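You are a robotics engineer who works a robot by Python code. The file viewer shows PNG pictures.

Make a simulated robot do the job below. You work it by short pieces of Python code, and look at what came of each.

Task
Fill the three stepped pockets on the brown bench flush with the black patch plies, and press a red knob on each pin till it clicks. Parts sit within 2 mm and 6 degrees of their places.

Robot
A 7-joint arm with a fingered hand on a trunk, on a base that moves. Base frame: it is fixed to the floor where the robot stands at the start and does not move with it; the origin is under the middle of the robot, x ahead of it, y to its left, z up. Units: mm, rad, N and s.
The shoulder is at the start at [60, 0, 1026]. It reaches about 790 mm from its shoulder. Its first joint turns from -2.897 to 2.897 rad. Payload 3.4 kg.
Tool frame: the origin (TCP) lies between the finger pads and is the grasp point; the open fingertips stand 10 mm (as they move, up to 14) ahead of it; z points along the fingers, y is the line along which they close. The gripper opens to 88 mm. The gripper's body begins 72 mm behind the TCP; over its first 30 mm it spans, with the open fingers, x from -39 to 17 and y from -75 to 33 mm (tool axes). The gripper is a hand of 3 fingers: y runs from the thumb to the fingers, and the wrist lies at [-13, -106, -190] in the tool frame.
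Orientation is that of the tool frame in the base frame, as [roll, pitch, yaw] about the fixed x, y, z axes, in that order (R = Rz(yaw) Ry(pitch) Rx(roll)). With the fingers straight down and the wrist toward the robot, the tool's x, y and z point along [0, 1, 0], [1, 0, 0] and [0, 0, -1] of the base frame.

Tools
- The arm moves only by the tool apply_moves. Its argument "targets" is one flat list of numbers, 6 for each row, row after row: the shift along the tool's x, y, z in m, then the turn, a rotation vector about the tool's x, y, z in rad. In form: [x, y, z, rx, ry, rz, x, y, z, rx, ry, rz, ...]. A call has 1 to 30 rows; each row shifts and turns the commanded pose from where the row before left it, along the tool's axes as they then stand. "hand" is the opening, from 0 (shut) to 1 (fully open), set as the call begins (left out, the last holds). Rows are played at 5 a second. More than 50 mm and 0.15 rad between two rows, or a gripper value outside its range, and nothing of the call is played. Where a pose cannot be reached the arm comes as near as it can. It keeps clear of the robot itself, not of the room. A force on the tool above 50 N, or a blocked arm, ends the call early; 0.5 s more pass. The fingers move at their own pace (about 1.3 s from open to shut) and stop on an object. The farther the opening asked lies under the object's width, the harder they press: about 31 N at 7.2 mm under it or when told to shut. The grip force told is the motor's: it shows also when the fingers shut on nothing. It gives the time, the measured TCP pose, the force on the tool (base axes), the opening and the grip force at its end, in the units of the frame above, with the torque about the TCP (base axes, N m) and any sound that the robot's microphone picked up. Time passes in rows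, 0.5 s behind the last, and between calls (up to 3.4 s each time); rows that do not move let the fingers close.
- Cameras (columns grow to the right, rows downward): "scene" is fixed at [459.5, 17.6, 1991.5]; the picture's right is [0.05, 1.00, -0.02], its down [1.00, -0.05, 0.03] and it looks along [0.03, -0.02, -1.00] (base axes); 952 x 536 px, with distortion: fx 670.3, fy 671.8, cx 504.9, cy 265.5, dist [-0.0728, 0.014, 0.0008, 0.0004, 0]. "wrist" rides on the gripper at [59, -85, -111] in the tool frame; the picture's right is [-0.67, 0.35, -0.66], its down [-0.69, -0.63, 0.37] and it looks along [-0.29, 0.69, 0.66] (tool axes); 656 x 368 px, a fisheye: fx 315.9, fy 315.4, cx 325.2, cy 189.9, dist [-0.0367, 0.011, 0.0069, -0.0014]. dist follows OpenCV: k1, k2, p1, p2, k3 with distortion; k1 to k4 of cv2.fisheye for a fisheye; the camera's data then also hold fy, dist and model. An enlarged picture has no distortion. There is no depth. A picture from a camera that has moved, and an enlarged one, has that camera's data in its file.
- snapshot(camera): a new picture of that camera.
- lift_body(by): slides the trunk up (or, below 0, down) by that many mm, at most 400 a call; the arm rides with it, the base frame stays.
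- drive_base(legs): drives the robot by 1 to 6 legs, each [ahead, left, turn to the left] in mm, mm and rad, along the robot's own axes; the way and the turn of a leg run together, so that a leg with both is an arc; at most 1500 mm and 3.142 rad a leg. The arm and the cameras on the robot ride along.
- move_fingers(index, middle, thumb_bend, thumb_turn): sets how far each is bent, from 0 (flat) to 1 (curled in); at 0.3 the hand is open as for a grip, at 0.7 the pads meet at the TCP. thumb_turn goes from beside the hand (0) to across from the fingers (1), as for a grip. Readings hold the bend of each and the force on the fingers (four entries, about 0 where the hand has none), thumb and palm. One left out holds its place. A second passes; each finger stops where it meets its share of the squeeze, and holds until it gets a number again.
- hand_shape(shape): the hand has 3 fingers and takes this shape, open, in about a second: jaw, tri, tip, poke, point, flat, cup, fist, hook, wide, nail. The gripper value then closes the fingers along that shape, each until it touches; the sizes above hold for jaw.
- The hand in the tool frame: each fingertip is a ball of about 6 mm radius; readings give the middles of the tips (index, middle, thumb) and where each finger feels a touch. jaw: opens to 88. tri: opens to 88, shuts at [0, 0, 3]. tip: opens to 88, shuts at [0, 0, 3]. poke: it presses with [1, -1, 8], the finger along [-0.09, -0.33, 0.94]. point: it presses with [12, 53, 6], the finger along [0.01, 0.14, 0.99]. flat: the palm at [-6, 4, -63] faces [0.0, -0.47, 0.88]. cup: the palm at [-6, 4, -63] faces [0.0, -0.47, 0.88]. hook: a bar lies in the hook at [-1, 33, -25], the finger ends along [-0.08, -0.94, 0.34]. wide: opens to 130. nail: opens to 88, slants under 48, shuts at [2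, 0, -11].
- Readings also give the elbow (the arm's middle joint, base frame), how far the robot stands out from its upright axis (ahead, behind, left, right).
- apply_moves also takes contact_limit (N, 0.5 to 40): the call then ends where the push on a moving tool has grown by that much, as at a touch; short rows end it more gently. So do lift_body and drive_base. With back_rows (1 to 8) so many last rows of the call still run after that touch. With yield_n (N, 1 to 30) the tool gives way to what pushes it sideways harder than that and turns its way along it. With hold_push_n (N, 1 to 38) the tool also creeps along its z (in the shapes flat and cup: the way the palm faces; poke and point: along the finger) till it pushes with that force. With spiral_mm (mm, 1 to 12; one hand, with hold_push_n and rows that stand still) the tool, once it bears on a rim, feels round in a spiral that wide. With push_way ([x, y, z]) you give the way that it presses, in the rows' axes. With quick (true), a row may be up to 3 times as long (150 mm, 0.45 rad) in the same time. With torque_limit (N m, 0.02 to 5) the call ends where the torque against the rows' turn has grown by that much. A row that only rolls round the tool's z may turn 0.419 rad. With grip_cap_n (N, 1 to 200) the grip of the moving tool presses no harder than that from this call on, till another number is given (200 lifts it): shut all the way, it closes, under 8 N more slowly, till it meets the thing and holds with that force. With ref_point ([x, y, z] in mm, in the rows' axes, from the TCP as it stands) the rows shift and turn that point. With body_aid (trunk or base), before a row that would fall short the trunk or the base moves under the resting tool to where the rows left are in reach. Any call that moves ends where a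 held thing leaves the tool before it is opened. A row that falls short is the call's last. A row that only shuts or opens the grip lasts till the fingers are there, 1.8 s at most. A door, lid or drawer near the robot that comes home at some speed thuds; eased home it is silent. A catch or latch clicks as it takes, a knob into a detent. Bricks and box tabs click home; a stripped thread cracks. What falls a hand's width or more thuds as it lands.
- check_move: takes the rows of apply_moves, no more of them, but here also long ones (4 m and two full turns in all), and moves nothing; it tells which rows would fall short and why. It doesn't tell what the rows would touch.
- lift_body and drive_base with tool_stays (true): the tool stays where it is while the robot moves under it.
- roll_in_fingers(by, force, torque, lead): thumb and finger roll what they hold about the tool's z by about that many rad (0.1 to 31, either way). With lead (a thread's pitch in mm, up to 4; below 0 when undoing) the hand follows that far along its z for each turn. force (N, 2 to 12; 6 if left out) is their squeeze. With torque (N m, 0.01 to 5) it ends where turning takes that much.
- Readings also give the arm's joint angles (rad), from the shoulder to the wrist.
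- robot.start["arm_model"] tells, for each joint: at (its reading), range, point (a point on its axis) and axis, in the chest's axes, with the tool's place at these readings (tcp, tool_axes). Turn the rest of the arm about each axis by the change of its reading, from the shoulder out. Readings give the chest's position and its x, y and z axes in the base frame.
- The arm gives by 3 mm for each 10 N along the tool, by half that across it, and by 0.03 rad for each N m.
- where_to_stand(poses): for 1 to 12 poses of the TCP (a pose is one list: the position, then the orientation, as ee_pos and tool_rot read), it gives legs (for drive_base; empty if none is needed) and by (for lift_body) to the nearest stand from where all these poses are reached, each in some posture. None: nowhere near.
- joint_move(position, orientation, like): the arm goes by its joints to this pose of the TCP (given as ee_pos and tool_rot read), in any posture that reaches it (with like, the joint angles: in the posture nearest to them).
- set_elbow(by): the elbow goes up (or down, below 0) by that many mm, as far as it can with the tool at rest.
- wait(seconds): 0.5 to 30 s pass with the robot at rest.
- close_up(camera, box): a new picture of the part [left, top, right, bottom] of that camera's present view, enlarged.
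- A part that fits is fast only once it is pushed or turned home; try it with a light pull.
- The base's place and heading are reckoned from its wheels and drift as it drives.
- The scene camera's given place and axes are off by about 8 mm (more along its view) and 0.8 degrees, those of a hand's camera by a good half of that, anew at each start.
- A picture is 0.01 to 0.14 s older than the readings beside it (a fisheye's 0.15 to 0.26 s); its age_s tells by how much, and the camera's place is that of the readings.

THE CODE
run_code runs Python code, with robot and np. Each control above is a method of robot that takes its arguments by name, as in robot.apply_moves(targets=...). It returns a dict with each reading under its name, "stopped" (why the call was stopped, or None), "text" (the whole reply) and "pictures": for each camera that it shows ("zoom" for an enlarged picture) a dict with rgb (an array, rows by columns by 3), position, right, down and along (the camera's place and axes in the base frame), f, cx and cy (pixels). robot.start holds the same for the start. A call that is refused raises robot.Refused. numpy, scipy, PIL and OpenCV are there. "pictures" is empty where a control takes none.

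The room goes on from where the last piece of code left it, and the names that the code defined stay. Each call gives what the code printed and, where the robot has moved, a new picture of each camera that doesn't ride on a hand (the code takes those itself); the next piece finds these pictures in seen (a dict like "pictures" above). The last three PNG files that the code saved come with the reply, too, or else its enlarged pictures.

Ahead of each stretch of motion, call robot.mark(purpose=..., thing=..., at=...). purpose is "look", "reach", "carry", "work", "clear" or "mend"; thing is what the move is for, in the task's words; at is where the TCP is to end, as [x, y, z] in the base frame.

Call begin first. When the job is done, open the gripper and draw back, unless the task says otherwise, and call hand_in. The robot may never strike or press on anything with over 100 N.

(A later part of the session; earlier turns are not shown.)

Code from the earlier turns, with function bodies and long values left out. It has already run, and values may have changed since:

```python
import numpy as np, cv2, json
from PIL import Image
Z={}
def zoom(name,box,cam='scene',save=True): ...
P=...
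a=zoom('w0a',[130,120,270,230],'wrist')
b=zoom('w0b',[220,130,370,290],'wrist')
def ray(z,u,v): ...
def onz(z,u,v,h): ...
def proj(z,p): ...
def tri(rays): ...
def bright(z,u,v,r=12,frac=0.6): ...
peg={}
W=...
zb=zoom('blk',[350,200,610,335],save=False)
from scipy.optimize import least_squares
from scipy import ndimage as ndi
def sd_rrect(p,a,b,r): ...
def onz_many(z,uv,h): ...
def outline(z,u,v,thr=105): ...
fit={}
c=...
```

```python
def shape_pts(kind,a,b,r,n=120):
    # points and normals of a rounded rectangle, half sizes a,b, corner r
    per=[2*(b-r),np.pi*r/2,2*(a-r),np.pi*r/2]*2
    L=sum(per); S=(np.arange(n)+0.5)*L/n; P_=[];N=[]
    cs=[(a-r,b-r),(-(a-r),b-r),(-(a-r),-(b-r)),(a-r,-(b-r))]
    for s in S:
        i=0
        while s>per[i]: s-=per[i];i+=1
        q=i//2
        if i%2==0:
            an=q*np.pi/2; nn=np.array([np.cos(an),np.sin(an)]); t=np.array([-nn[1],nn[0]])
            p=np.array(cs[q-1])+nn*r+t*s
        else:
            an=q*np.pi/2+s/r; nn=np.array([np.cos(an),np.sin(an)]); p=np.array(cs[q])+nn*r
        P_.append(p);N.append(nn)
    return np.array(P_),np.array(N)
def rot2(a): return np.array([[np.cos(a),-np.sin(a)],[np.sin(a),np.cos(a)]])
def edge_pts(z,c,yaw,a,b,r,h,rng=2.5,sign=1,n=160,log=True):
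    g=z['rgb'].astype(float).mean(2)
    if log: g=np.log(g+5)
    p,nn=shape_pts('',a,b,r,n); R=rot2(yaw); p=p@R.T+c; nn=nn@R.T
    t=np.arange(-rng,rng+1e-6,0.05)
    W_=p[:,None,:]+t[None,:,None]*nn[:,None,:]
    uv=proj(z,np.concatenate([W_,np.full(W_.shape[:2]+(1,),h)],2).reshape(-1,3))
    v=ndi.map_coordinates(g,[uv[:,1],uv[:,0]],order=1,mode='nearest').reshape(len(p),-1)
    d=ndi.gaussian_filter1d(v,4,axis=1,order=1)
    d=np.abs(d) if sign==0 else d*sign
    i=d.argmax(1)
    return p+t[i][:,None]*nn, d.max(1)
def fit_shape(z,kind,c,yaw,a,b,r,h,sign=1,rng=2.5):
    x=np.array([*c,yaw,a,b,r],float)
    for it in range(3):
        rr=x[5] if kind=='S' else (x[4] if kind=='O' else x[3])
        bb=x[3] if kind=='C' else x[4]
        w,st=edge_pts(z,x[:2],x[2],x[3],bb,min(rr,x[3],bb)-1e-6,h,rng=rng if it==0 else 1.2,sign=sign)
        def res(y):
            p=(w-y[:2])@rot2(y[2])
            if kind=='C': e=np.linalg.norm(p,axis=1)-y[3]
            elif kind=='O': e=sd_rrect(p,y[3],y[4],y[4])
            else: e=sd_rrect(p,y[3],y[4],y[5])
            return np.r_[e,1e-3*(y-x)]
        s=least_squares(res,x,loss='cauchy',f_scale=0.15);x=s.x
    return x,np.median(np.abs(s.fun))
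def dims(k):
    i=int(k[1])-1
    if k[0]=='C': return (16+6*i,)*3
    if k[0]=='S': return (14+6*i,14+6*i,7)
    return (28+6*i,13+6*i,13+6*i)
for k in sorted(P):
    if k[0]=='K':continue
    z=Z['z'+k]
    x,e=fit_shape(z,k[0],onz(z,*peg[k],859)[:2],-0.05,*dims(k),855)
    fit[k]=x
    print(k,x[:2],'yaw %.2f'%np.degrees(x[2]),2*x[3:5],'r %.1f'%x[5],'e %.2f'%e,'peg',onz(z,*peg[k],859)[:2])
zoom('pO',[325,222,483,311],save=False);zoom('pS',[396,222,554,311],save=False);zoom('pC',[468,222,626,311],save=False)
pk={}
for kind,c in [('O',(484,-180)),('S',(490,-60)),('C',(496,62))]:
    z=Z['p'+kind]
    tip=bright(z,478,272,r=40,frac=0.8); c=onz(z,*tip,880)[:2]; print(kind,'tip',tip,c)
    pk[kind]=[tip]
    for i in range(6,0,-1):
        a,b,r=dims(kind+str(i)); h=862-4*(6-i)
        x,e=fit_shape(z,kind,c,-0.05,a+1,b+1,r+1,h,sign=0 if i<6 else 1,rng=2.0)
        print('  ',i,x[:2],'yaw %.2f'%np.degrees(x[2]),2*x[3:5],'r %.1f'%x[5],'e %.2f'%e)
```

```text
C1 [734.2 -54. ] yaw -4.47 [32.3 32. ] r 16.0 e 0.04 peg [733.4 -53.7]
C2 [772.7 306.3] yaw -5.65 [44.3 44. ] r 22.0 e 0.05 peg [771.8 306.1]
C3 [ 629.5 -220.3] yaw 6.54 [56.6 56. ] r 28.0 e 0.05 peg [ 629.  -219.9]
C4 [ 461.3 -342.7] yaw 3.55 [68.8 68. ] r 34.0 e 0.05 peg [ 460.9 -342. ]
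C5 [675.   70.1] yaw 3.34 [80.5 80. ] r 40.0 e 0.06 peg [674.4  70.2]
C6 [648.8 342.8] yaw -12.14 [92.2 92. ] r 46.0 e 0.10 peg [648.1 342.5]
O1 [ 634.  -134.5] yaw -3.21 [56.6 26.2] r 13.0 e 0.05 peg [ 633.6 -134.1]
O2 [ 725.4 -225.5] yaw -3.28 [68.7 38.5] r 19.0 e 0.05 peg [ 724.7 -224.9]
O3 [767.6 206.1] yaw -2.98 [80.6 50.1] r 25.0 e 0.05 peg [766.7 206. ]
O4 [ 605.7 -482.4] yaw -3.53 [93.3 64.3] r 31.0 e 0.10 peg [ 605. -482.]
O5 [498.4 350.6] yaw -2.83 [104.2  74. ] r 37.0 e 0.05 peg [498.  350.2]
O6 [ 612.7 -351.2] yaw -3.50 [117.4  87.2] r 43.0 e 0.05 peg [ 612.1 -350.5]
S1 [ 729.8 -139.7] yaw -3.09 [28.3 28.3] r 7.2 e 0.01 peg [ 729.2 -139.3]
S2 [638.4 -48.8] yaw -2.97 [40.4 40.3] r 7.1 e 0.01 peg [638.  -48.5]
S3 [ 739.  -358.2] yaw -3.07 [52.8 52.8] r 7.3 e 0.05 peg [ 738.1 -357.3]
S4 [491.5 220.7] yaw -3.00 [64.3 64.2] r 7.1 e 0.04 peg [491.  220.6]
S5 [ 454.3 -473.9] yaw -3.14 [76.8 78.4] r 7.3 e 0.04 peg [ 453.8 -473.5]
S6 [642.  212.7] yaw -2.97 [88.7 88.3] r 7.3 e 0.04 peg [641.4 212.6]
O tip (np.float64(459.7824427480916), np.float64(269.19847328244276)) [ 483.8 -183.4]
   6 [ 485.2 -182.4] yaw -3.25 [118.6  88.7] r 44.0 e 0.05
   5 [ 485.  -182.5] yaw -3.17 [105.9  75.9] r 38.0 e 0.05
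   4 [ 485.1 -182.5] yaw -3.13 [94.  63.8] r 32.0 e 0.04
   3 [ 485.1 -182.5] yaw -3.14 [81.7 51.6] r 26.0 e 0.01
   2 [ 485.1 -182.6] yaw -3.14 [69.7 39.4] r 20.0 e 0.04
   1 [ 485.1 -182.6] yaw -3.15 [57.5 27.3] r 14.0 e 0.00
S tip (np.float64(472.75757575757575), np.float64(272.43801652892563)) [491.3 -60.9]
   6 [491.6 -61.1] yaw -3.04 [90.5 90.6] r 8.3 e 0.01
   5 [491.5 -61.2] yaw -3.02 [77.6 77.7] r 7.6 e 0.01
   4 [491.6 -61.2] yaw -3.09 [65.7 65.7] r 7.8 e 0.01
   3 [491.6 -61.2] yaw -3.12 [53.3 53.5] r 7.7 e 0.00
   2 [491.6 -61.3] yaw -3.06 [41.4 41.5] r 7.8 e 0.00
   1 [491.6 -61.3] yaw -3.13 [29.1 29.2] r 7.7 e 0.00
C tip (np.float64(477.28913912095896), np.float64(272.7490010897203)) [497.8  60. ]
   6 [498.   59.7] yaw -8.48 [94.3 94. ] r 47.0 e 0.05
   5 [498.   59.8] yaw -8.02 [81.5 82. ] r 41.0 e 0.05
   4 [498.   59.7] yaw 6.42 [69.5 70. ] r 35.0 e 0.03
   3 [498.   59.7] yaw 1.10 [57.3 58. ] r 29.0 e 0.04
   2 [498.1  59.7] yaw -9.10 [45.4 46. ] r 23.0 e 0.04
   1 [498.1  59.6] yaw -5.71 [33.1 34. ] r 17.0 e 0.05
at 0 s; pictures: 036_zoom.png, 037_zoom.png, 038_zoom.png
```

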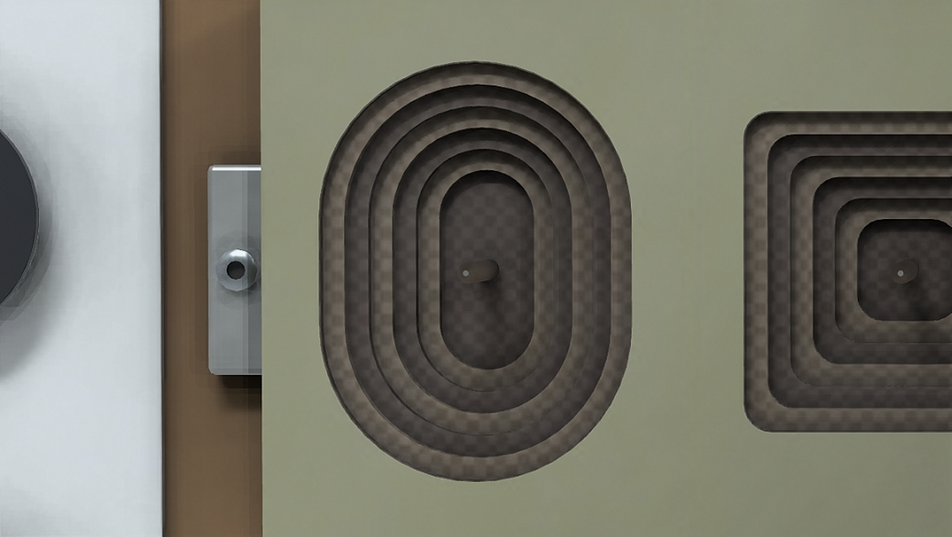

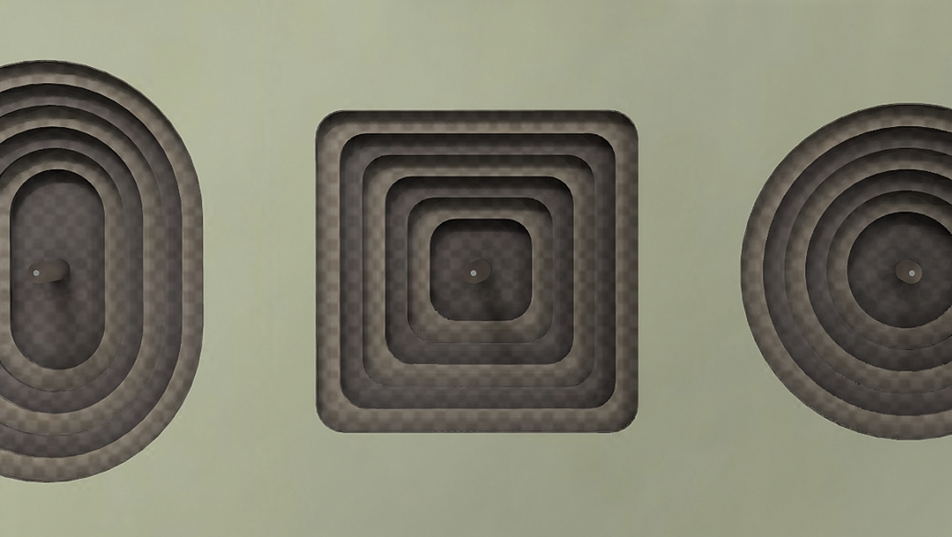

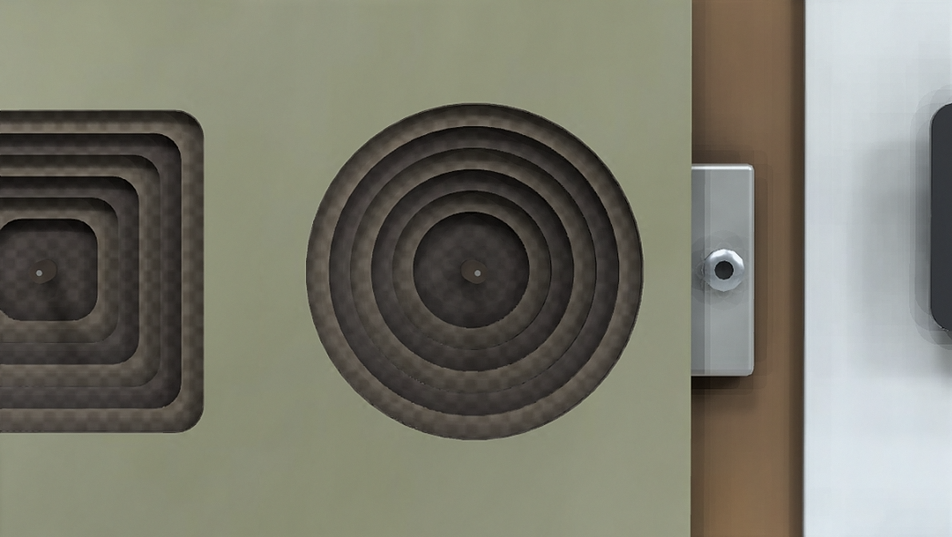

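```python
from scipy.spatial.transform import Rotation as Rot
AM=robot.start['arm_model']
q0=np.array(AM['at']);QR=np.array(AM['range']);JP=np.array(AM['point']);JA=np.array(AM['axis']);JA/=np.linalg.norm(JA,axis=1)[:,None]
def fk(q,pts=False):
    R=np.eye(3);t=np.zeros(3);out=[]
    for i in range(7):
        out.append(R@JP[i]+t)
        Ri=Rot.from_rotvec(JA[i]*(q[i]-q0[i])).as_matrix()
        t=R@(JP[i]-Ri@JP[i])+t;R=R@Ri
    p=R@np.array(AM['tcp'])+t;Rt=R@np.array(AM['tool_axes']).T
    return (p,Rt,out) if pts else (p,Rt)
def Rdown(psi): return Rot.from_euler('xyz',[np.pi,0,psi]).as_matrix()
sh=JP[1]
d=[]
for q4 in np.linspace(0.035,2.56,60):
    q=q0.copy();q[3]=q4;d.append((q4,np.linalg.norm(fk(q,True)[2][5]-sh)))
d=np.array(d);print(d[::5].round(2).tolist(),d[:,1].max())
BY=-0.054
pos={k:fit[k][:2].copy() for k in fit}
pos.update({'PO':np.array([485.1,-182.5]),'PS':np.array([491.6,-61.2]),'PC':np.array([498.,59.7])})
for k in ('K1','K2','K3'): pos[k]=onz(Z['z'+k],478,268,850)[:2]
def wd(k,psi,sx,sy,sz=1026):
    w=np.r_[pos[k],857]+Rdown(psi)@np.array([-13,-106,-190]);return np.linalg.norm(w-[60+sx,sy,sz])
for sx,sy in [(100,0),(100,-60),(130,-60),(100,-200),(100,100)]:
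    print(sx,sy)
    for k in sorted(pos):
        if k[0]=='C' or k[0]=='K' or k=='PC': ps=np.linspace(0,np.pi,19)
        elif k[0]=='S' or k=='PS': ps=np.array([0,np.pi/2,np.pi])+BY
        else: ps=np.array([0,np.pi])+BY
        v=[wd(k,p,sx,sy) for p in ps]
        print(k,'%d'%min(v) if len(ps)>3 else [int(x) for x in v],end='; ')
    print()
print(robot.where_to_stand(poses=[[*pos['O3'],857,np.pi,0,np.pi+BY],[*pos['O4'],857,np.pi,0,BY],[*pos['O2'],857,np.pi,0,BY],[*pos['C2'],857,np.pi,0,2.0],[*pos['PS'],857,np.pi,0,np.pi/2+BY]]))
```

```text
[[0.04, 572.15], [0.25, 575.15], [0.46, 571.63], [0.68, 561.62], [0.89, 545.24], [1.1, 522.68], [1.32, 494.22], [1.53, 460.18], [1.75, 420.97], [1.96, 377.08], [2.17, 329.05], [2.39, 277.53]] 575.1535587566344
100 0
C1 470; C2 578; C3 412; C4 350; C5 413; C6 490; K1 595; K2 499; K3 516; O1 [468, 538]; O2 [571, 662]; O3 [677, 623]; O4 [577, 743]; O5 [564, 423]; O6 [508, 649]; PC 237; PO [327, 440]; PS [328, 236, 378]; S1 [563, 486, 627]; S2 [475, 376, 510]; S3 [625, 597, 748]; S4 [461, 310, 358]; S5 [466, 516, 654]; S6 [572, 428, 501]; 
100 -60
C1 468; C2 607; C3 390; C4 307; C5 425; C6 527; K1 561; K2 474; K3 531; O1 [468, 514]; O2 [561, 634]; O3 [706, 635]; O4 [540, 696]; O5 [614, 460]; O6 [482, 608]; PC 252; PO [318, 404]; PS [341, 226, 356]; S1 [563, 471, 606]; S2 [486, 372, 495]; S3 [603, 562, 712]; S4 [505, 354, 381]; S5 [421, 461, 601]; S6 [608, 460, 517]; 
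130 -60
C1 438; C2 582; C3 361; C4 286; C5 395; C6 504; K1 536; K2 446; K3 503; O1 [438, 486]; O2 [531, 607]; O3 [681, 606]; O4 [516, 677]; O5 [598, 438]; O6 [455, 586]; PC 225; PO [289, 379]; PS [313, 196, 327]; S1 [533, 442, 578]; S2 [457, 342, 466]; S3 [575, 538, 688]; S4 [486, 336, 355]; S5 [401, 450, 587]; S6 [584, 436, 488]; 
100 -200
C1 486; C2 688; C3 363; C4 227; C5 475; C6 623; K1 496; K2 438; K3 588; O1 [497, 483]; O2 [564, 588]; O3 [789, 684]; O4 [472, 597]; O5 [736, 563]; O6 [448, 527]; PC 320; PO [341, 344]; PS [407, 261, 341]; S1 [587, 466, 579]; S2 [537, 399, 488]; S3 [574, 501, 643]; S4 [619, 471, 462]; S5 [332, 338, 485]; S6 [703, 552, 577]; 
100 100
C1 488; C2 540; C3 462; C4 429; C5 409; C6 439; K1 659; K2 551; K3 501; O1 [484, 590]; O2 [599, 717]; O3 [637, 615]; O4 [647, 824]; O5 [487, 375]; O6 [563, 723]; PC 234; PO [363, 512]; PS [329, 281, 432]; S1 [578, 525, 673]; S2 [473, 403, 549]; S3 [671, 663, 814]; S4 [396, 252, 339]; S5 [548, 611, 744]; S6 [523, 390, 489]; 
{'stopped': None, 'text': 'legs: [[375.0, 0.0, 0.0]]\nby: -200.0', 'legs': [[375.0, 0.0, 0.0]], 'by': -200.0, 'pictures': {}}
at 0 s; pictures: scene
```

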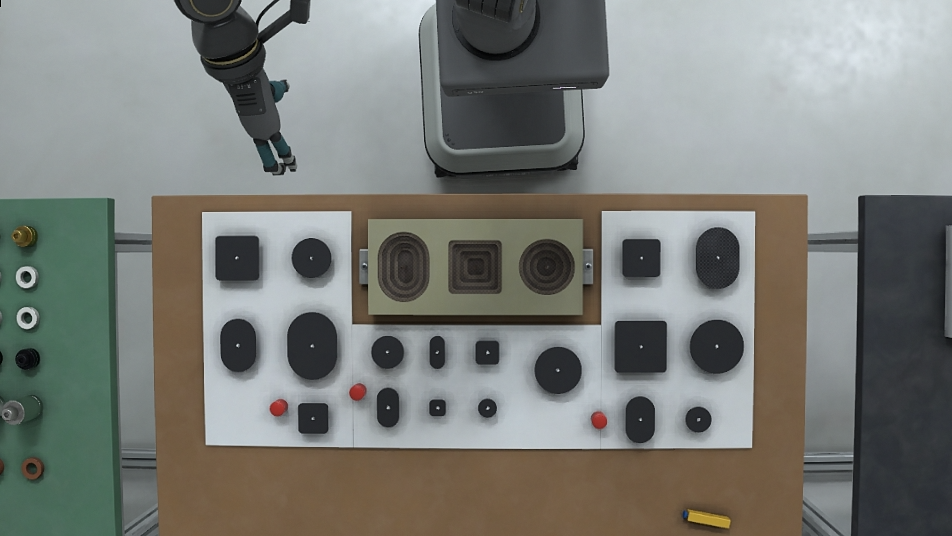

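```python
z=Z['body']
for h in (900,872,830,780,700):
    print(h,'ring',onz(z,394,47,h),'topfrontL',onz(z,275,218,h),'topfrontR',onz(z,650,197,h),'botL',onz(z,285,240,h),'botR',onz(z,645,219,h))
for h in (0,100,200,300): print(h,'base front',onz(z,420,433,h),onz(z,255,435,h),onz(z,585,415,h))
print('bench',onz(z,100,475,830),onz(z,500,474,830),onz(z,900,473,830))
zoom('w0d',[0,130,260,368],'wrist');zoom('w0e',[0,30,140,200],'wrist');
```

```text
900 ring [ 87.6  -1.8 900. ] topfrontL [196.9 -88.3 900. ] topfrontR [197.8 164.7 900. ] botL [212.  -82.4 900. ] botR [212.3 160.7 900. ]
872 ring [ 78.   -2.3 872. ] topfrontL [190.1 -91.1 872. ] topfrontR [191.1 168.5 872. ] botL [205.7 -85.  872. ] botR [206.  164.3 872. ]
830 ring [ 63.7  -3.  830. ] topfrontL [180.  -95.1 830. ] topfrontR [181.1 174.2 830. ] botL [196.1 -88.8 830. ] botR [196.5 169.8 830. ]
780 ring [ 46.7  -3.9 780. ] topfrontL [ 168. -100.  780.] topfrontR [169.1 180.9 780. ] botL [184.8 -93.4 780. ] botR [185.1 176.4 780. ]
700 ring [ 19.4  -5.3 700. ] topfrontL [ 148.7 -107.8  700. ] topfrontR [149.9 191.7 700. ] botL [ 166.7 -100.7  700. ] botR [167.  186.9 700. ]
0 base front [254.3 -11.2   0. ] [ 245.3 -215.6    0. ] [243.7 193.1   0. ]
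100 base front [264.6  -9.8 100. ] [ 256.1 -203.9  100. ] [254.5 184.3 100. ]
200 base front [274.9  -8.3 200. ] [ 266.8 -192.1  200. ] [265.4 175.5 200. ]
300 base front [285.2  -6.9 300. ] [ 277.6 -180.4  300. ] [276.2 166.7 300. ]
bench [ 357.1 -232.5  830. ] [372.5  56.8 830. ] [387.7 342.8 830. ]
at 0 s; pictures: w0d.png, w0e.png
```

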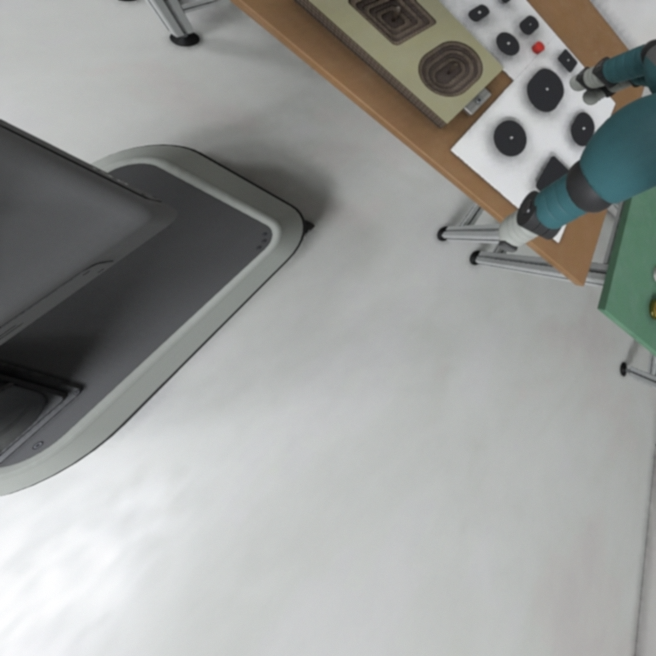

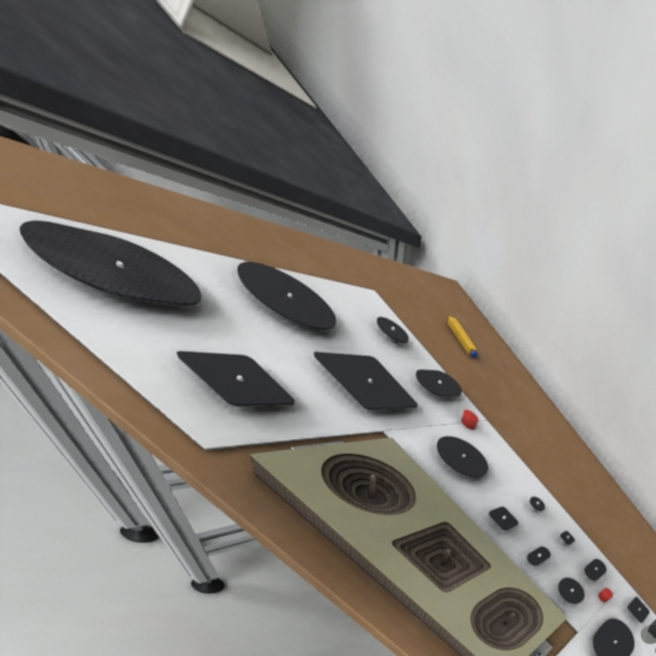

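```python
st=robot.start
def Rof(r): return Rot.from_euler('xyz',r['tool_rot']).as_matrix()
def rows_between(p0,R0,p1,R1):
    return list(R0.T@(np.array(p1)-p0)/1000)+list(Rot.from_matrix(R0.T@R1).as_rotvec())
def chk(seq,shift=(0,0,0),r=None):
    r=r or st
    p=np.array(r['ee_pos']);R=Rof(r);T=[]
    for q,psi in seq:
        q=np.array(q)-shift;R1=Rdown(psi);T+=rows_between(p,R,q,R1);p,R=q,R1
    return robot.check_move(targets=[float(t) for t in T])['text']
H=np.pi/2+BY
S_=np.array([140,-15,0.])
def at(k,z=857): return np.r_[pos[k],z]
for name,seq in {
 'C2':[(at('C1',900),H),(at('PC',900),np.pi+BY),(at('C2',900),2.2),(at('C2'),2.2),(at('PC',900),np.pi+BY),(at('PC'),np.pi+BY)],
 'C2b':[(at('C1',900),H),(at('PC',900),BY),(at('C2',900),2.0),(at('C2'),2.0),(at('PC',900),0.6),(at('PC'),0.6)],
 'S3':[(at('S1',900),H),(at('PS',900),BY),(at('PS'),BY),(at('S3',900),H),(at('S3'),H),(at('PS',900),H),(at('PS'),H)],
 'O':[(at('O1',900),BY),(at('PO',900),BY),(at('O2',900),BY),(at('O2'),BY),(at('O4',900),BY),(at('O4'),BY),(at('O3',900),H),(at('O3'),H),(at('PO',900),H),(at('PO'),H)],
 'O5':[(at('PO',900),np.pi+BY),(at('O5',900),np.pi+BY),(at('O5'),np.pi+BY),(at('PO',900),np.pi+BY),(at('PO'),np.pi+BY)],
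 }.items(): print(name,chk(seq,S_))
zoom('ft1',[310,150,400,225],'wrist');zoom('ft2',[235,295,325,368],'wrist')
p=np.array(st['ee_pos']);R=Rof(st)
for n in('ft1','ft2'):
    im=Z[n]['rgb'].copy()
    for t in st['fingertips']:
        q=p+R@np.array(t);uv=proj(Z[n],q);d=(q-Z[n]['position'])@Z[n]['along']
        cv2.circle(im,(int(uv[0]),int(uv[1])),int(6*Z[n]['f']/d),(255,0,0),1)
    Image.fromarray(im).save(n+'.png')
```

```text
C2 every row is in reach
fingertips at the last pose, as now bent (base frame): [[356.0, 124.0, 855.0], [370.0, 125.0, 854.0], [356.0, 25.0, 856.0]]
C2b every row is in reach
fingertips at the last pose, as now bent (base frame): [[390.0, 38.0, 855.0], [379.0, 29.0, 854.0], [330.0, 116.0, 856.0]]
S3 would fall short: row 6, 7 (row 6: joint 4 at its end (1 is at the shoulder); short by 39.0 mm and 0.0 rad; the last pose is in reach with the trunk moved by -150.0 mm; with body_aid the robot looks for a place from which the rows are in reach)
fingertips at the last pose, as now bent (base frame): [[401.0, -43.0, 855.0], [401.0, -57.0, 854.0], [302.0, -43.0, 856.0]]
O every row is in reach
fingertips at the last pose, as now bent (base frame): [[395.0, -165.0, 855.0], [395.0, -179.0, 854.0], [295.0, -164.0, 856.0]]
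O5 every row is in reach
fingertips at the last pose, as now bent (base frame): [[343.0, -118.0, 855.0], [357.0, -117.0, 854.0], [343.0, -217.0, 856.0]]
at 0 s; pictures: scene, ft1.png, ft2.png
```

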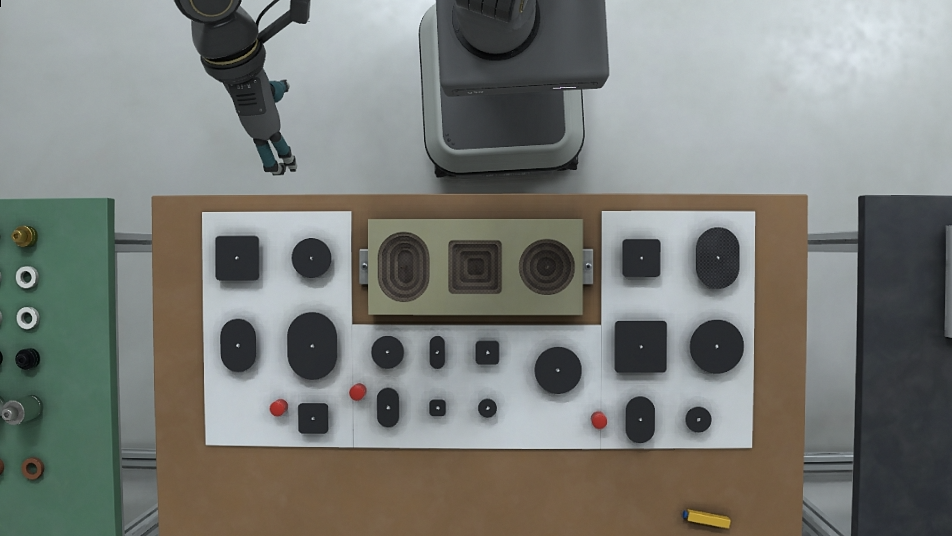

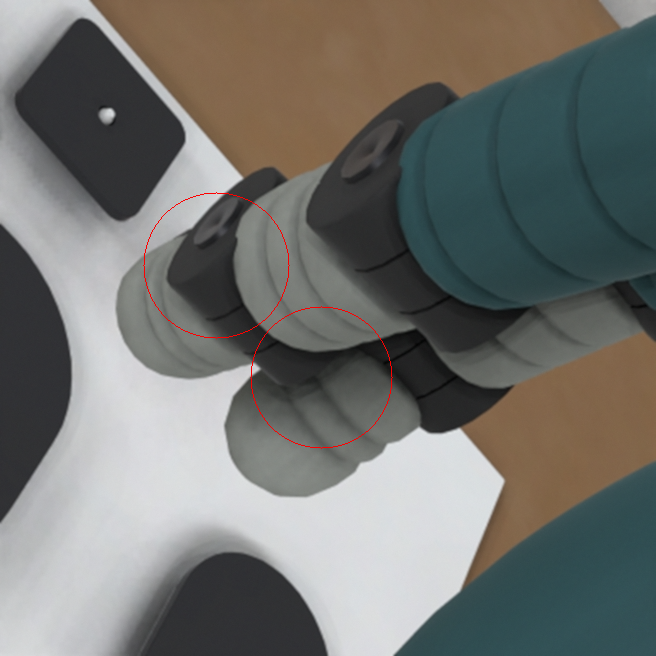

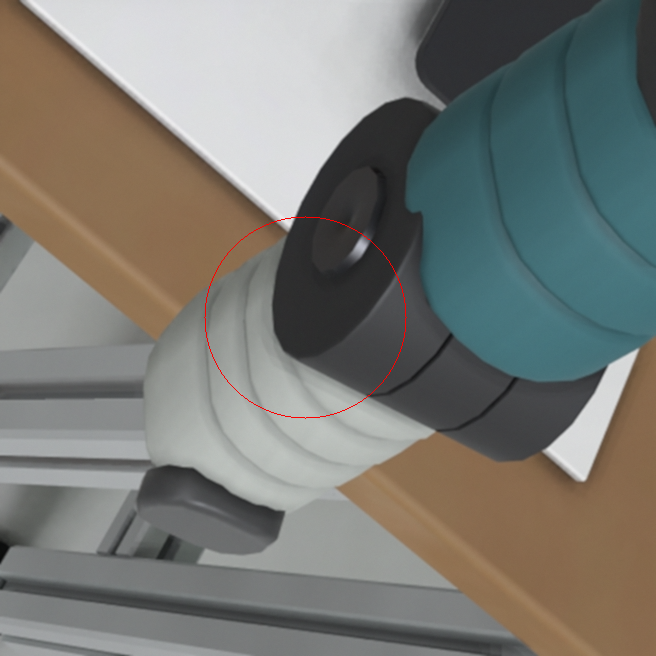

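```python
robot.mark(purpose='reach',thing='smallest round patch ply',at=[434,-275,1186])
r=robot.drive_base(legs=[[148,-12,0]])
print(r['text'])
cur=r
w=robot.snapshot(camera='wrist')['pictures']['wrist'];Image.fromarray(w['rgb']).save('w.png')
```

```text
time: 1.7
ee_pos: [434.1, -274.1, 1186.2]
tool_rot: [3.139, 0.0, 1.571]
force: [-0.7, 0.6, 0.4]
moment: [-0.03, -0.04, 0.0]
finger_gap: 87.9
gripper_force: 0.1
shape: jaw
bend: [0.3, 0.3, 0.3, 0.97]
finger forces: [0.0, 0.0, 0.1, 0.0, 0.0, 0.1]
fingertips: [[5.1, 49.0, 2.5], [-8.8, 49.9, 3.4], [0.2, -49.6, 0.6]]
joint angles: [0.384, -0.161, -0.658, 1.518, 0.457, 1.419, -1.045]
elbow: [185.1, -26.9, 1288.2]
trunk travel left (down, up): [-499.0, 91.0]
robot x, y, heading: [145.6, -15.5, 0.002]
stands out: [353.0, 269.0, 249.0, 324.0]
chest position: [144.6, -11.8, 1024.6]
chest axes: [[1.0, 0.0001, 0.0006], [-0.0001, 1.0, -0.0002], [-0.0006, 0.0002, 1.0]]
at 2 s; pictures: scene, w.png
```

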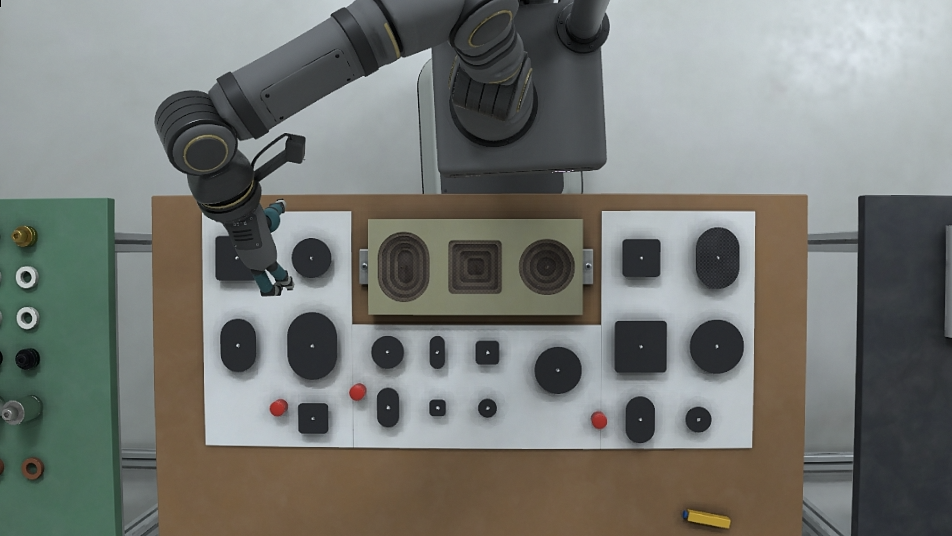

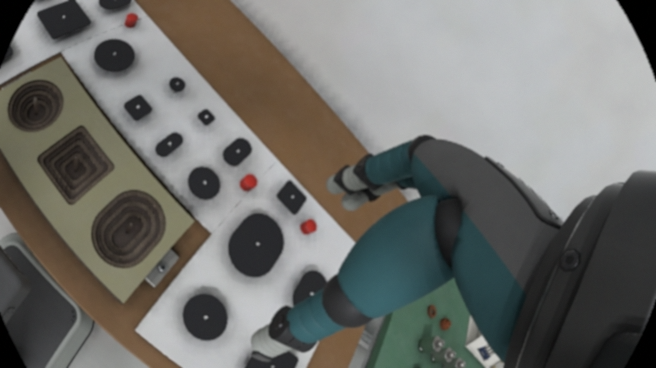

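```python
def camR(z):
    M=np.array([z['right'],z['down'],z['along']]).T
    U,_,V=np.linalg.svd(M);return U@V
CAL={'wrist':np.zeros(6),'scene':np.zeros(6)}
def truepose(z,cam,cal=None):
    c=CAL[cam] if cal is None else cal
    R=camR(z);return np.array(z['position'])+R@c[3:], R@Rot.from_rotvec(c[:3]).as_matrix()
def tocam(z,cam,p):
    o,R=truepose(z,cam);return (np.atleast_2d(p)-o)@R
def projz(z,cam,p):
    c=tocam(z,cam,p);return np.stack([z['cx']+z['f']*c[:,0]/c[:,2], z['cy']+z['f']*c[:,1]/c[:,2]],-1)
def projfull(z,cam,p):
    c=tocam(z,cam,p)
    if cam=='wrist':
        rr=np.hypot(c[:,0],c[:,1]);th=np.arctan2(rr,c[:,2]);k=z['dist']
        td=th*(1+k[0]*th**2+k[1]*th**4+k[2]*th**6+k[3]*th**8)
        return np.stack([z['cx']+z['f']*td*c[:,0]/rr,z['cy']+z['fy']*td*c[:,1]/rr],-1)
    x=c[:,0]/c[:,2];y=c[:,1]/c[:,2];r2=x*x+y*y;k=z['dist'];s=1+k[0]*r2+k[1]*r2*r2
    return np.stack([z['cx']+z['f']*x*s,z['cy']+z['fy']*y*s],-1)
def rayc(z,cam,uv):
    uv=np.atleast_2d(uv);o,R=truepose(z,cam)
    d=np.c_[(uv[:,0]-z['cx'])/z['f'],(uv[:,1]-z['cy'])/z['f'],np.ones(len(uv))]@R.T
    return o,d/np.linalg.norm(d,axis=1)[:,None]
def onzc(z,cam,uv,h):
    o,d=rayc(z,cam,uv);return o+d*((h-o[2])/d[:,2])[:,None]
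G={'zp':855.,'t':4.,'zb':862.,'zpin':880.,'zpeg':859.}
yaw={k:BY for k in pos}
PLIES=[k for k in sorted(pos) if k[0] in 'COS']
onstand=set(PLIES)
def odims(k):
    if k[0]=='P': a,b,r=dims(k[1]+'6');return a+1.1,b+1.1,r+1.1
    if k[0]=='K': return 13,13,13
    return dims(k)
def ring(k,h,grow=0,n=60):
    a,b,r=odims(k);p,nn=shape_pts('',a,b,r-1e-6,n);p=(p+nn*grow)@rot2(yaw[k]).T+pos[k]
    return np.c_[p,np.full(n,h)]
def zbox(w,cam,pts,minsz=None):
    uv=projfull(w,cam,pts);lo=uv.min(0);hi=uv.max(0);Hh,Ww=w['rgb'].shape[:2]
    c=(lo+hi)/2
    if not(5<c[0]<Ww-5 and 5<c[1]<Hh-5):return None
    if cam=='wrist' and np.hypot(c[0]-325,c[1]-190)>300:return None
    m=minsz or 60
    hw=np.maximum((hi-lo)/2,m/2)
    return [int(max(0,c[0]-hw[0])),int(max(0,c[1]-hw[1])),int(min(Ww,c[0]+hw[0])),int(min(Hh,c[1]+hw[1]))]
VIEWS=[]
def grab(keys=None,store=True):
    s=robot.snapshot(camera='wrist');w=s['pictures']['wrist']
    V={'full':w,'read':cur,'z':{}}
    for k in (keys if keys is not None else sorted(onstand)+['PO','PS','PC']):
        b=zbox(w,'wrist',ring(k,G['zb'] if k[0]=='P' else G['zp'],grow=12))
        if b is None: continue
        try: V['z'][k]=robot.close_up(camera='wrist',box=b)['pictures']['zoom']
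        except robot.Refused as e: print(k,e)
    if store: VIEWS.append(V)
    return V
def sheet(V,name='v.png',keys=None,sz=260,cols=5):
    T=[]
    for k,z in V['z'].items():
        if keys and k not in keys: continue
        im=z['rgb'].copy()
        for u,v in projz(z,'wrist',ring(k,G['zb'] if k[0]=='P' else G['zp'])):
            if abs(u)<5000 and abs(v)<5000: cv2.circle(im,(int(round(u)),int(round(v))),2,(255,0,0),-1)
        im=cv2.resize(im,(sz,sz),interpolation=cv2.INTER_AREA);cv2.putText(im,k,(5,20),0,0.7,(0,0,255),2);T.append(im)
    while len(T)%cols:T.append(np.zeros_like(T[0]))
    Image.fromarray(np.vstack([np.hstack(T[i:i+cols]) for i in range(0,len(T),cols)])).save(name)
V=grab();sheet(V);print(V['z'].keys())
```

```text
dict_keys(['C1', 'C3', 'C4', 'C5', 'O1', 'O2', 'O4', 'O6', 'S1', 'S2', 'S3', 'S5', 'PO', 'PS', 'PC'])
at 2 s; pictures: v.png
```

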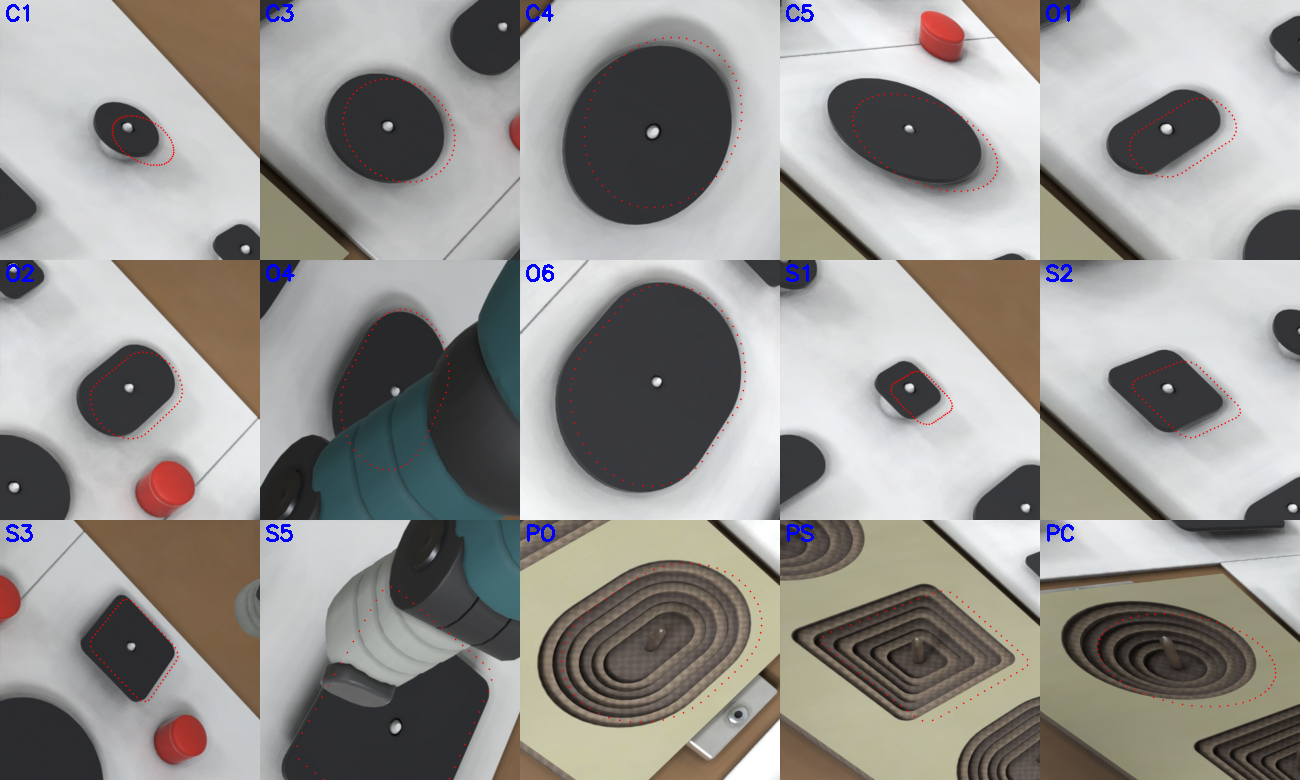

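```python
LOG=[]
cmd=[np.array(cur['ee_pos'],float),Rdown(np.pi/2)]
def psi_of(R): return np.arctan2(R[1,0],R[0,0])
def brief(r):
    s='t %.1f pos %s rot %s F %s gap %.1f gf %.1f tips %s q %s elbow %s chestz %.0f stop %s'%(r['time'],r['ee_pos'],r['tool_rot'],r['force'],r['finger_gap'],r['gripper_force'],r['fingertips'],r['joint angles'],r['elbow'],r['chest position'][2],r['stopped'])
    known=('time','ee_pos','tool_rot','force','moment','finger_gap','gripper_force','shape','bend','fingertips','joint angles','elbow','trunk travel','robot x','stands out','chest')
    ex=[l for l in r['text'].split('\n') if not l.startswith(known)]
    print(s,'|',ex)
def plan(wps,step=45.,astep=0.14,start=None):
    p,R=start or cmd;rows=[]
    for w in wps:
        q=np.array(w[:3],float);R1=Rdown(w[3]) if np.isscalar(w[3]) else w[3]
        rv=Rot.from_matrix(R.T@R1).as_rotvec()
        stp=w[4] if len(w)>4 else step
        n=max(1,int(np.ceil(max(np.linalg.norm(q-p)/stp,np.linalg.norm(rv)/astep)-1e-6)))
        pa,Ra=p,R
        for i in range(1,n+1):
            pb=p+(q-p)*i/n;Rb=R@Rot.from_rotvec(rv*i/n).as_matrix()
            rows.append(rows_between(pa,Ra,pb,Rb));pa,Ra=pb,Rb
        p,R=q,R1
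    return rows,p,R
def go(wps,step=45.,still=0,quiet=False,**kw):
    global cur,cmd
    rows,p,R=plan(wps,step) if wps else ([],cmd[0],cmd[1])
    rows+= [[0.]*6]*still
    r=robot.apply_moves(targets=[float(x) for row in rows for x in row],**kw)
    cur=r;LOG.append((p,R,kw,{k:v for k,v in r.items() if k!='pictures'}))
    cmd=[p,R]
    if not quiet:
        brief(r);print('   err',np.array(r['ee_pos'])-p,'mrad',1000*Rot.from_matrix(Rof(r)@R.T).as_rotvec())
    return r
robot.mark(purpose='reach',thing='smallest round patch ply',at=[734,-54,857])
r=go([(600,-150,1040,1.2)],hand=0.6)
print(r['pictures'].keys())
V=grab();sheet(V);Image.fromarray(V['full']['rgb']).save('w.png')
```

```text
t 4.0 pos [601.8, -152.4, 1041.1] rot [3.139, -0.002, 1.203] F [0.5, 0.3, 0.4] gap 51.3 gf 0.1 tips [[5.1, 32.2, 3.1], [-9.5, 32.4, 2.8], [-0.5, -33.0, 3.1]] q [0.328, -0.105, -0.04, 1.972, -0.005, 0.627, 0.005] elbow [212.6, -15.1, 1290.4] chestz 1025 stop None | ['finger forces: [0.0, 0.0, 0.0, 0.1, 0.1, 0.0]', "joints allow a turn about the tool's z of: [2.269, -2.269]"]
   err [ 1.8 -2.4  1.1] mrad [ 0.9 -3.1  3. ]
dict_keys([])
at 4 s; pictures: scene, v.png, w.png
```

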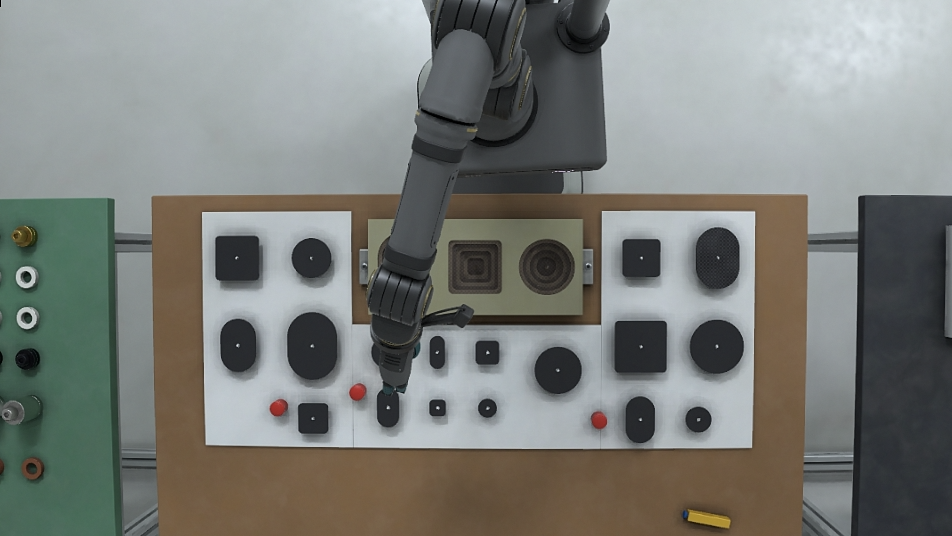

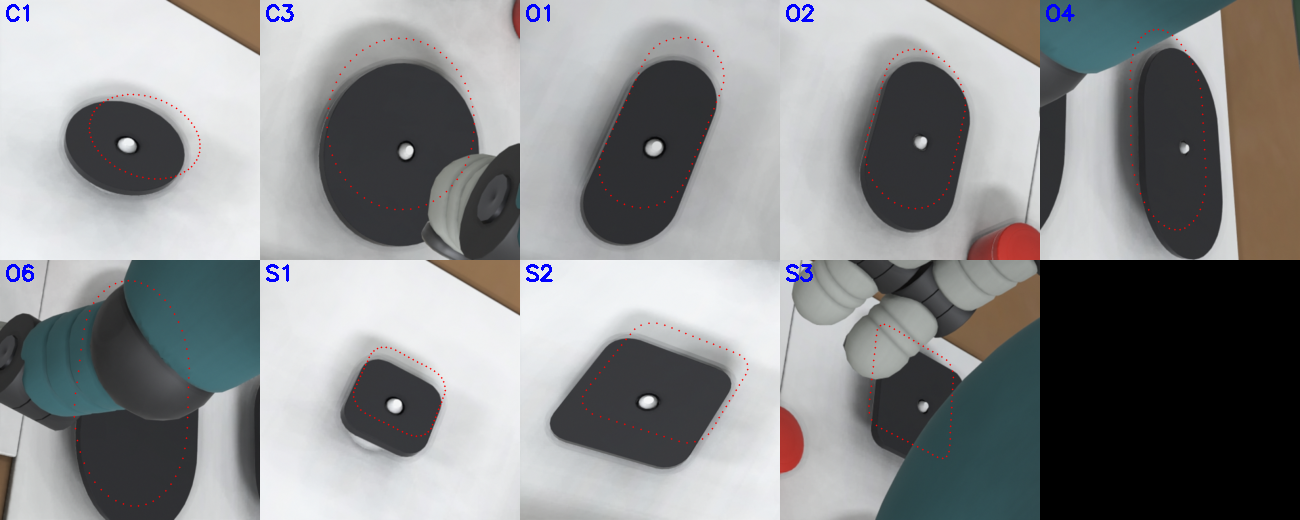

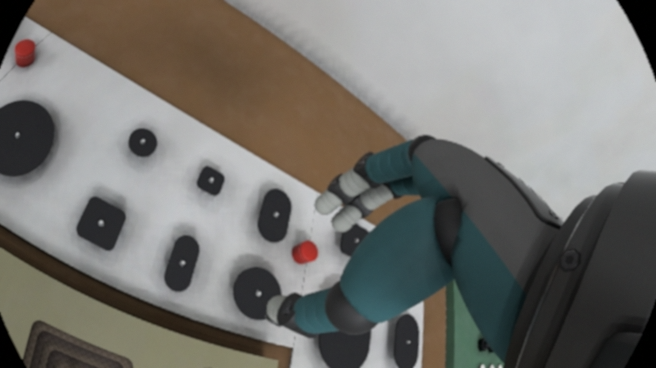

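```python
s=robot.snapshot(camera='wrist');print({k:v for k,v in s.items() if k!='pictures'})
print(V['full']['position'],np.array(cur['ee_pos'])+Rof(cur)@np.array([59,-85,-111]))
SC={k:Z['z'+k] for k in PLIES};SC.update({'P'+k:Z['p'+k] for k in 'OSC'})
def pegdot(z,uv0,rad=120):
    g=z['rgb'].astype(float).mean(2)
    dark=g<75; holes=ndi.binary_fill_holes(dark)&~dark
    lab,n=ndi.label(holes);best=None
    for i in range(1,n+1):
        m=lab==i
        if m.sum()<20 or g[m].max()<150: continue
        c=np.array(ndi.center_of_mass(m))[::-1];d=np.linalg.norm(c-uv0)
        if d<rad and(best is None or d<best[0]):best=(d,c)
    return None if best is None else best[1]
obs=[]
for k in PLIES: obs.append(('scene',SC[k],k,np.array(peg[k])))
for V in VIEWS:
    for k,z in V['z'].items():
        if k[0]=='P':continue
        uv=pegdot(z,projz(z,'wrist',np.r_[pos[k],859])[0])
        if uv is not None: obs.append(('wrist',z,k,uv))
print(len(obs))
def resp(x):
    cal={'wrist':x[:6],'scene':x[6:12]};zp=x[12];xy=x[13:].reshape(-1,2);out=[]
    for cam,z,k,uv in obs:
        o,R=truepose(z,cam,cal[cam]);c=(np.r_[xy[PLIES.index(k)],zp]-o)@R
        d=np.r_[(uv[0]-z['cx'])/z['f'],(uv[1]-z['cy'])/z['f'],1];d/=np.linalg.norm(d)
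        out+=list((c-d*(c@d))/0.4)
    return np.r_[out,x[:3]/0.005,x[3:6]/3,x[6:9]/0.009,x[9:12]/6]
x0=np.r_[np.zeros(12),859,np.concatenate([pos[k] for k in PLIES])]
s=least_squares(resp,x0,loss='soft_l1');x=s.x
print(1000*x[:3],x[3:6],1000*x[6:9],x[9:12],x[12],np.std(s.fun))
CAL['wrist']=x[:6].copy();CAL['scene']=x[6:12].copy()
old={k:pos[k].copy() for k in pos}
for i,k in enumerate(PLIES): pos[k]=x[13+2*i:15+2*i].copy()
G['zpeg']=x[12];G['zp']=x[12]-3;G['zb']=x[12]+3
for k in 'OSC': pos['P'+k]=onzc(Z['p'+k],'scene',pk[k][0],x[12]+21)[0,:2]
for k in('K1','K2','K3'): pos[k]=onzc(Z['z'+k],'scene',(478,268),x[12]-9)[0,:2]
print({k:(pos[k]-old[k]).round(1).tolist() for k in pos})
sheet(VIEWS[0],'v0.png');sheet(VIEWS[1],'v1.png')
```

```text
{'stopped': None, 'text': 'taken', 'taken': ''}
[ 544.8  -67.  1150.2] [ 543.4  -66.9 1152. ]
38
[-5.6 -1.1 -1.2] [-0.8 -0.3 -0.7] [ 9.   1.5 -1.9] [-0.4 -3.2  0. ] 867.8048023157792 0.1825695158481981
{'C1': [-16.5, 3.3], 'C2': [-17.6, -0.5], 'C3': [-14.9, 5.0], 'C4': [-13.1, 5.6], 'C5': [-15.9, 2.0], 'C6': [-16.1, -0.9], 'O1': [-15.1, 4.1], 'O2': [-16.2, 5.4], 'O3': [-17.4, 0.5], 'O4': [-14.4, 7.5], 'O5': [-14.4, -0.9], 'O6': [-14.6, 6.5], 'S1': [-16.3, 4.3], 'S2': [-15.2, 3.1], 'S3': [-16.5, 7.3], 'S4': [-14.2, 0.3], 'S5': [-12.8, 6.6], 'S6': [-15.7, 0.5], 'PO': [-14.2, 2.8], 'PS': [-13.5, 3.0], 'PC': [-13.6, 1.9], 'K1': [-15.3, 7.0], 'K2': [-15.2, 5.4], 'K3': [-16.5, 1.3]}
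at 4 s; pictures: v0.png, v1.png
```

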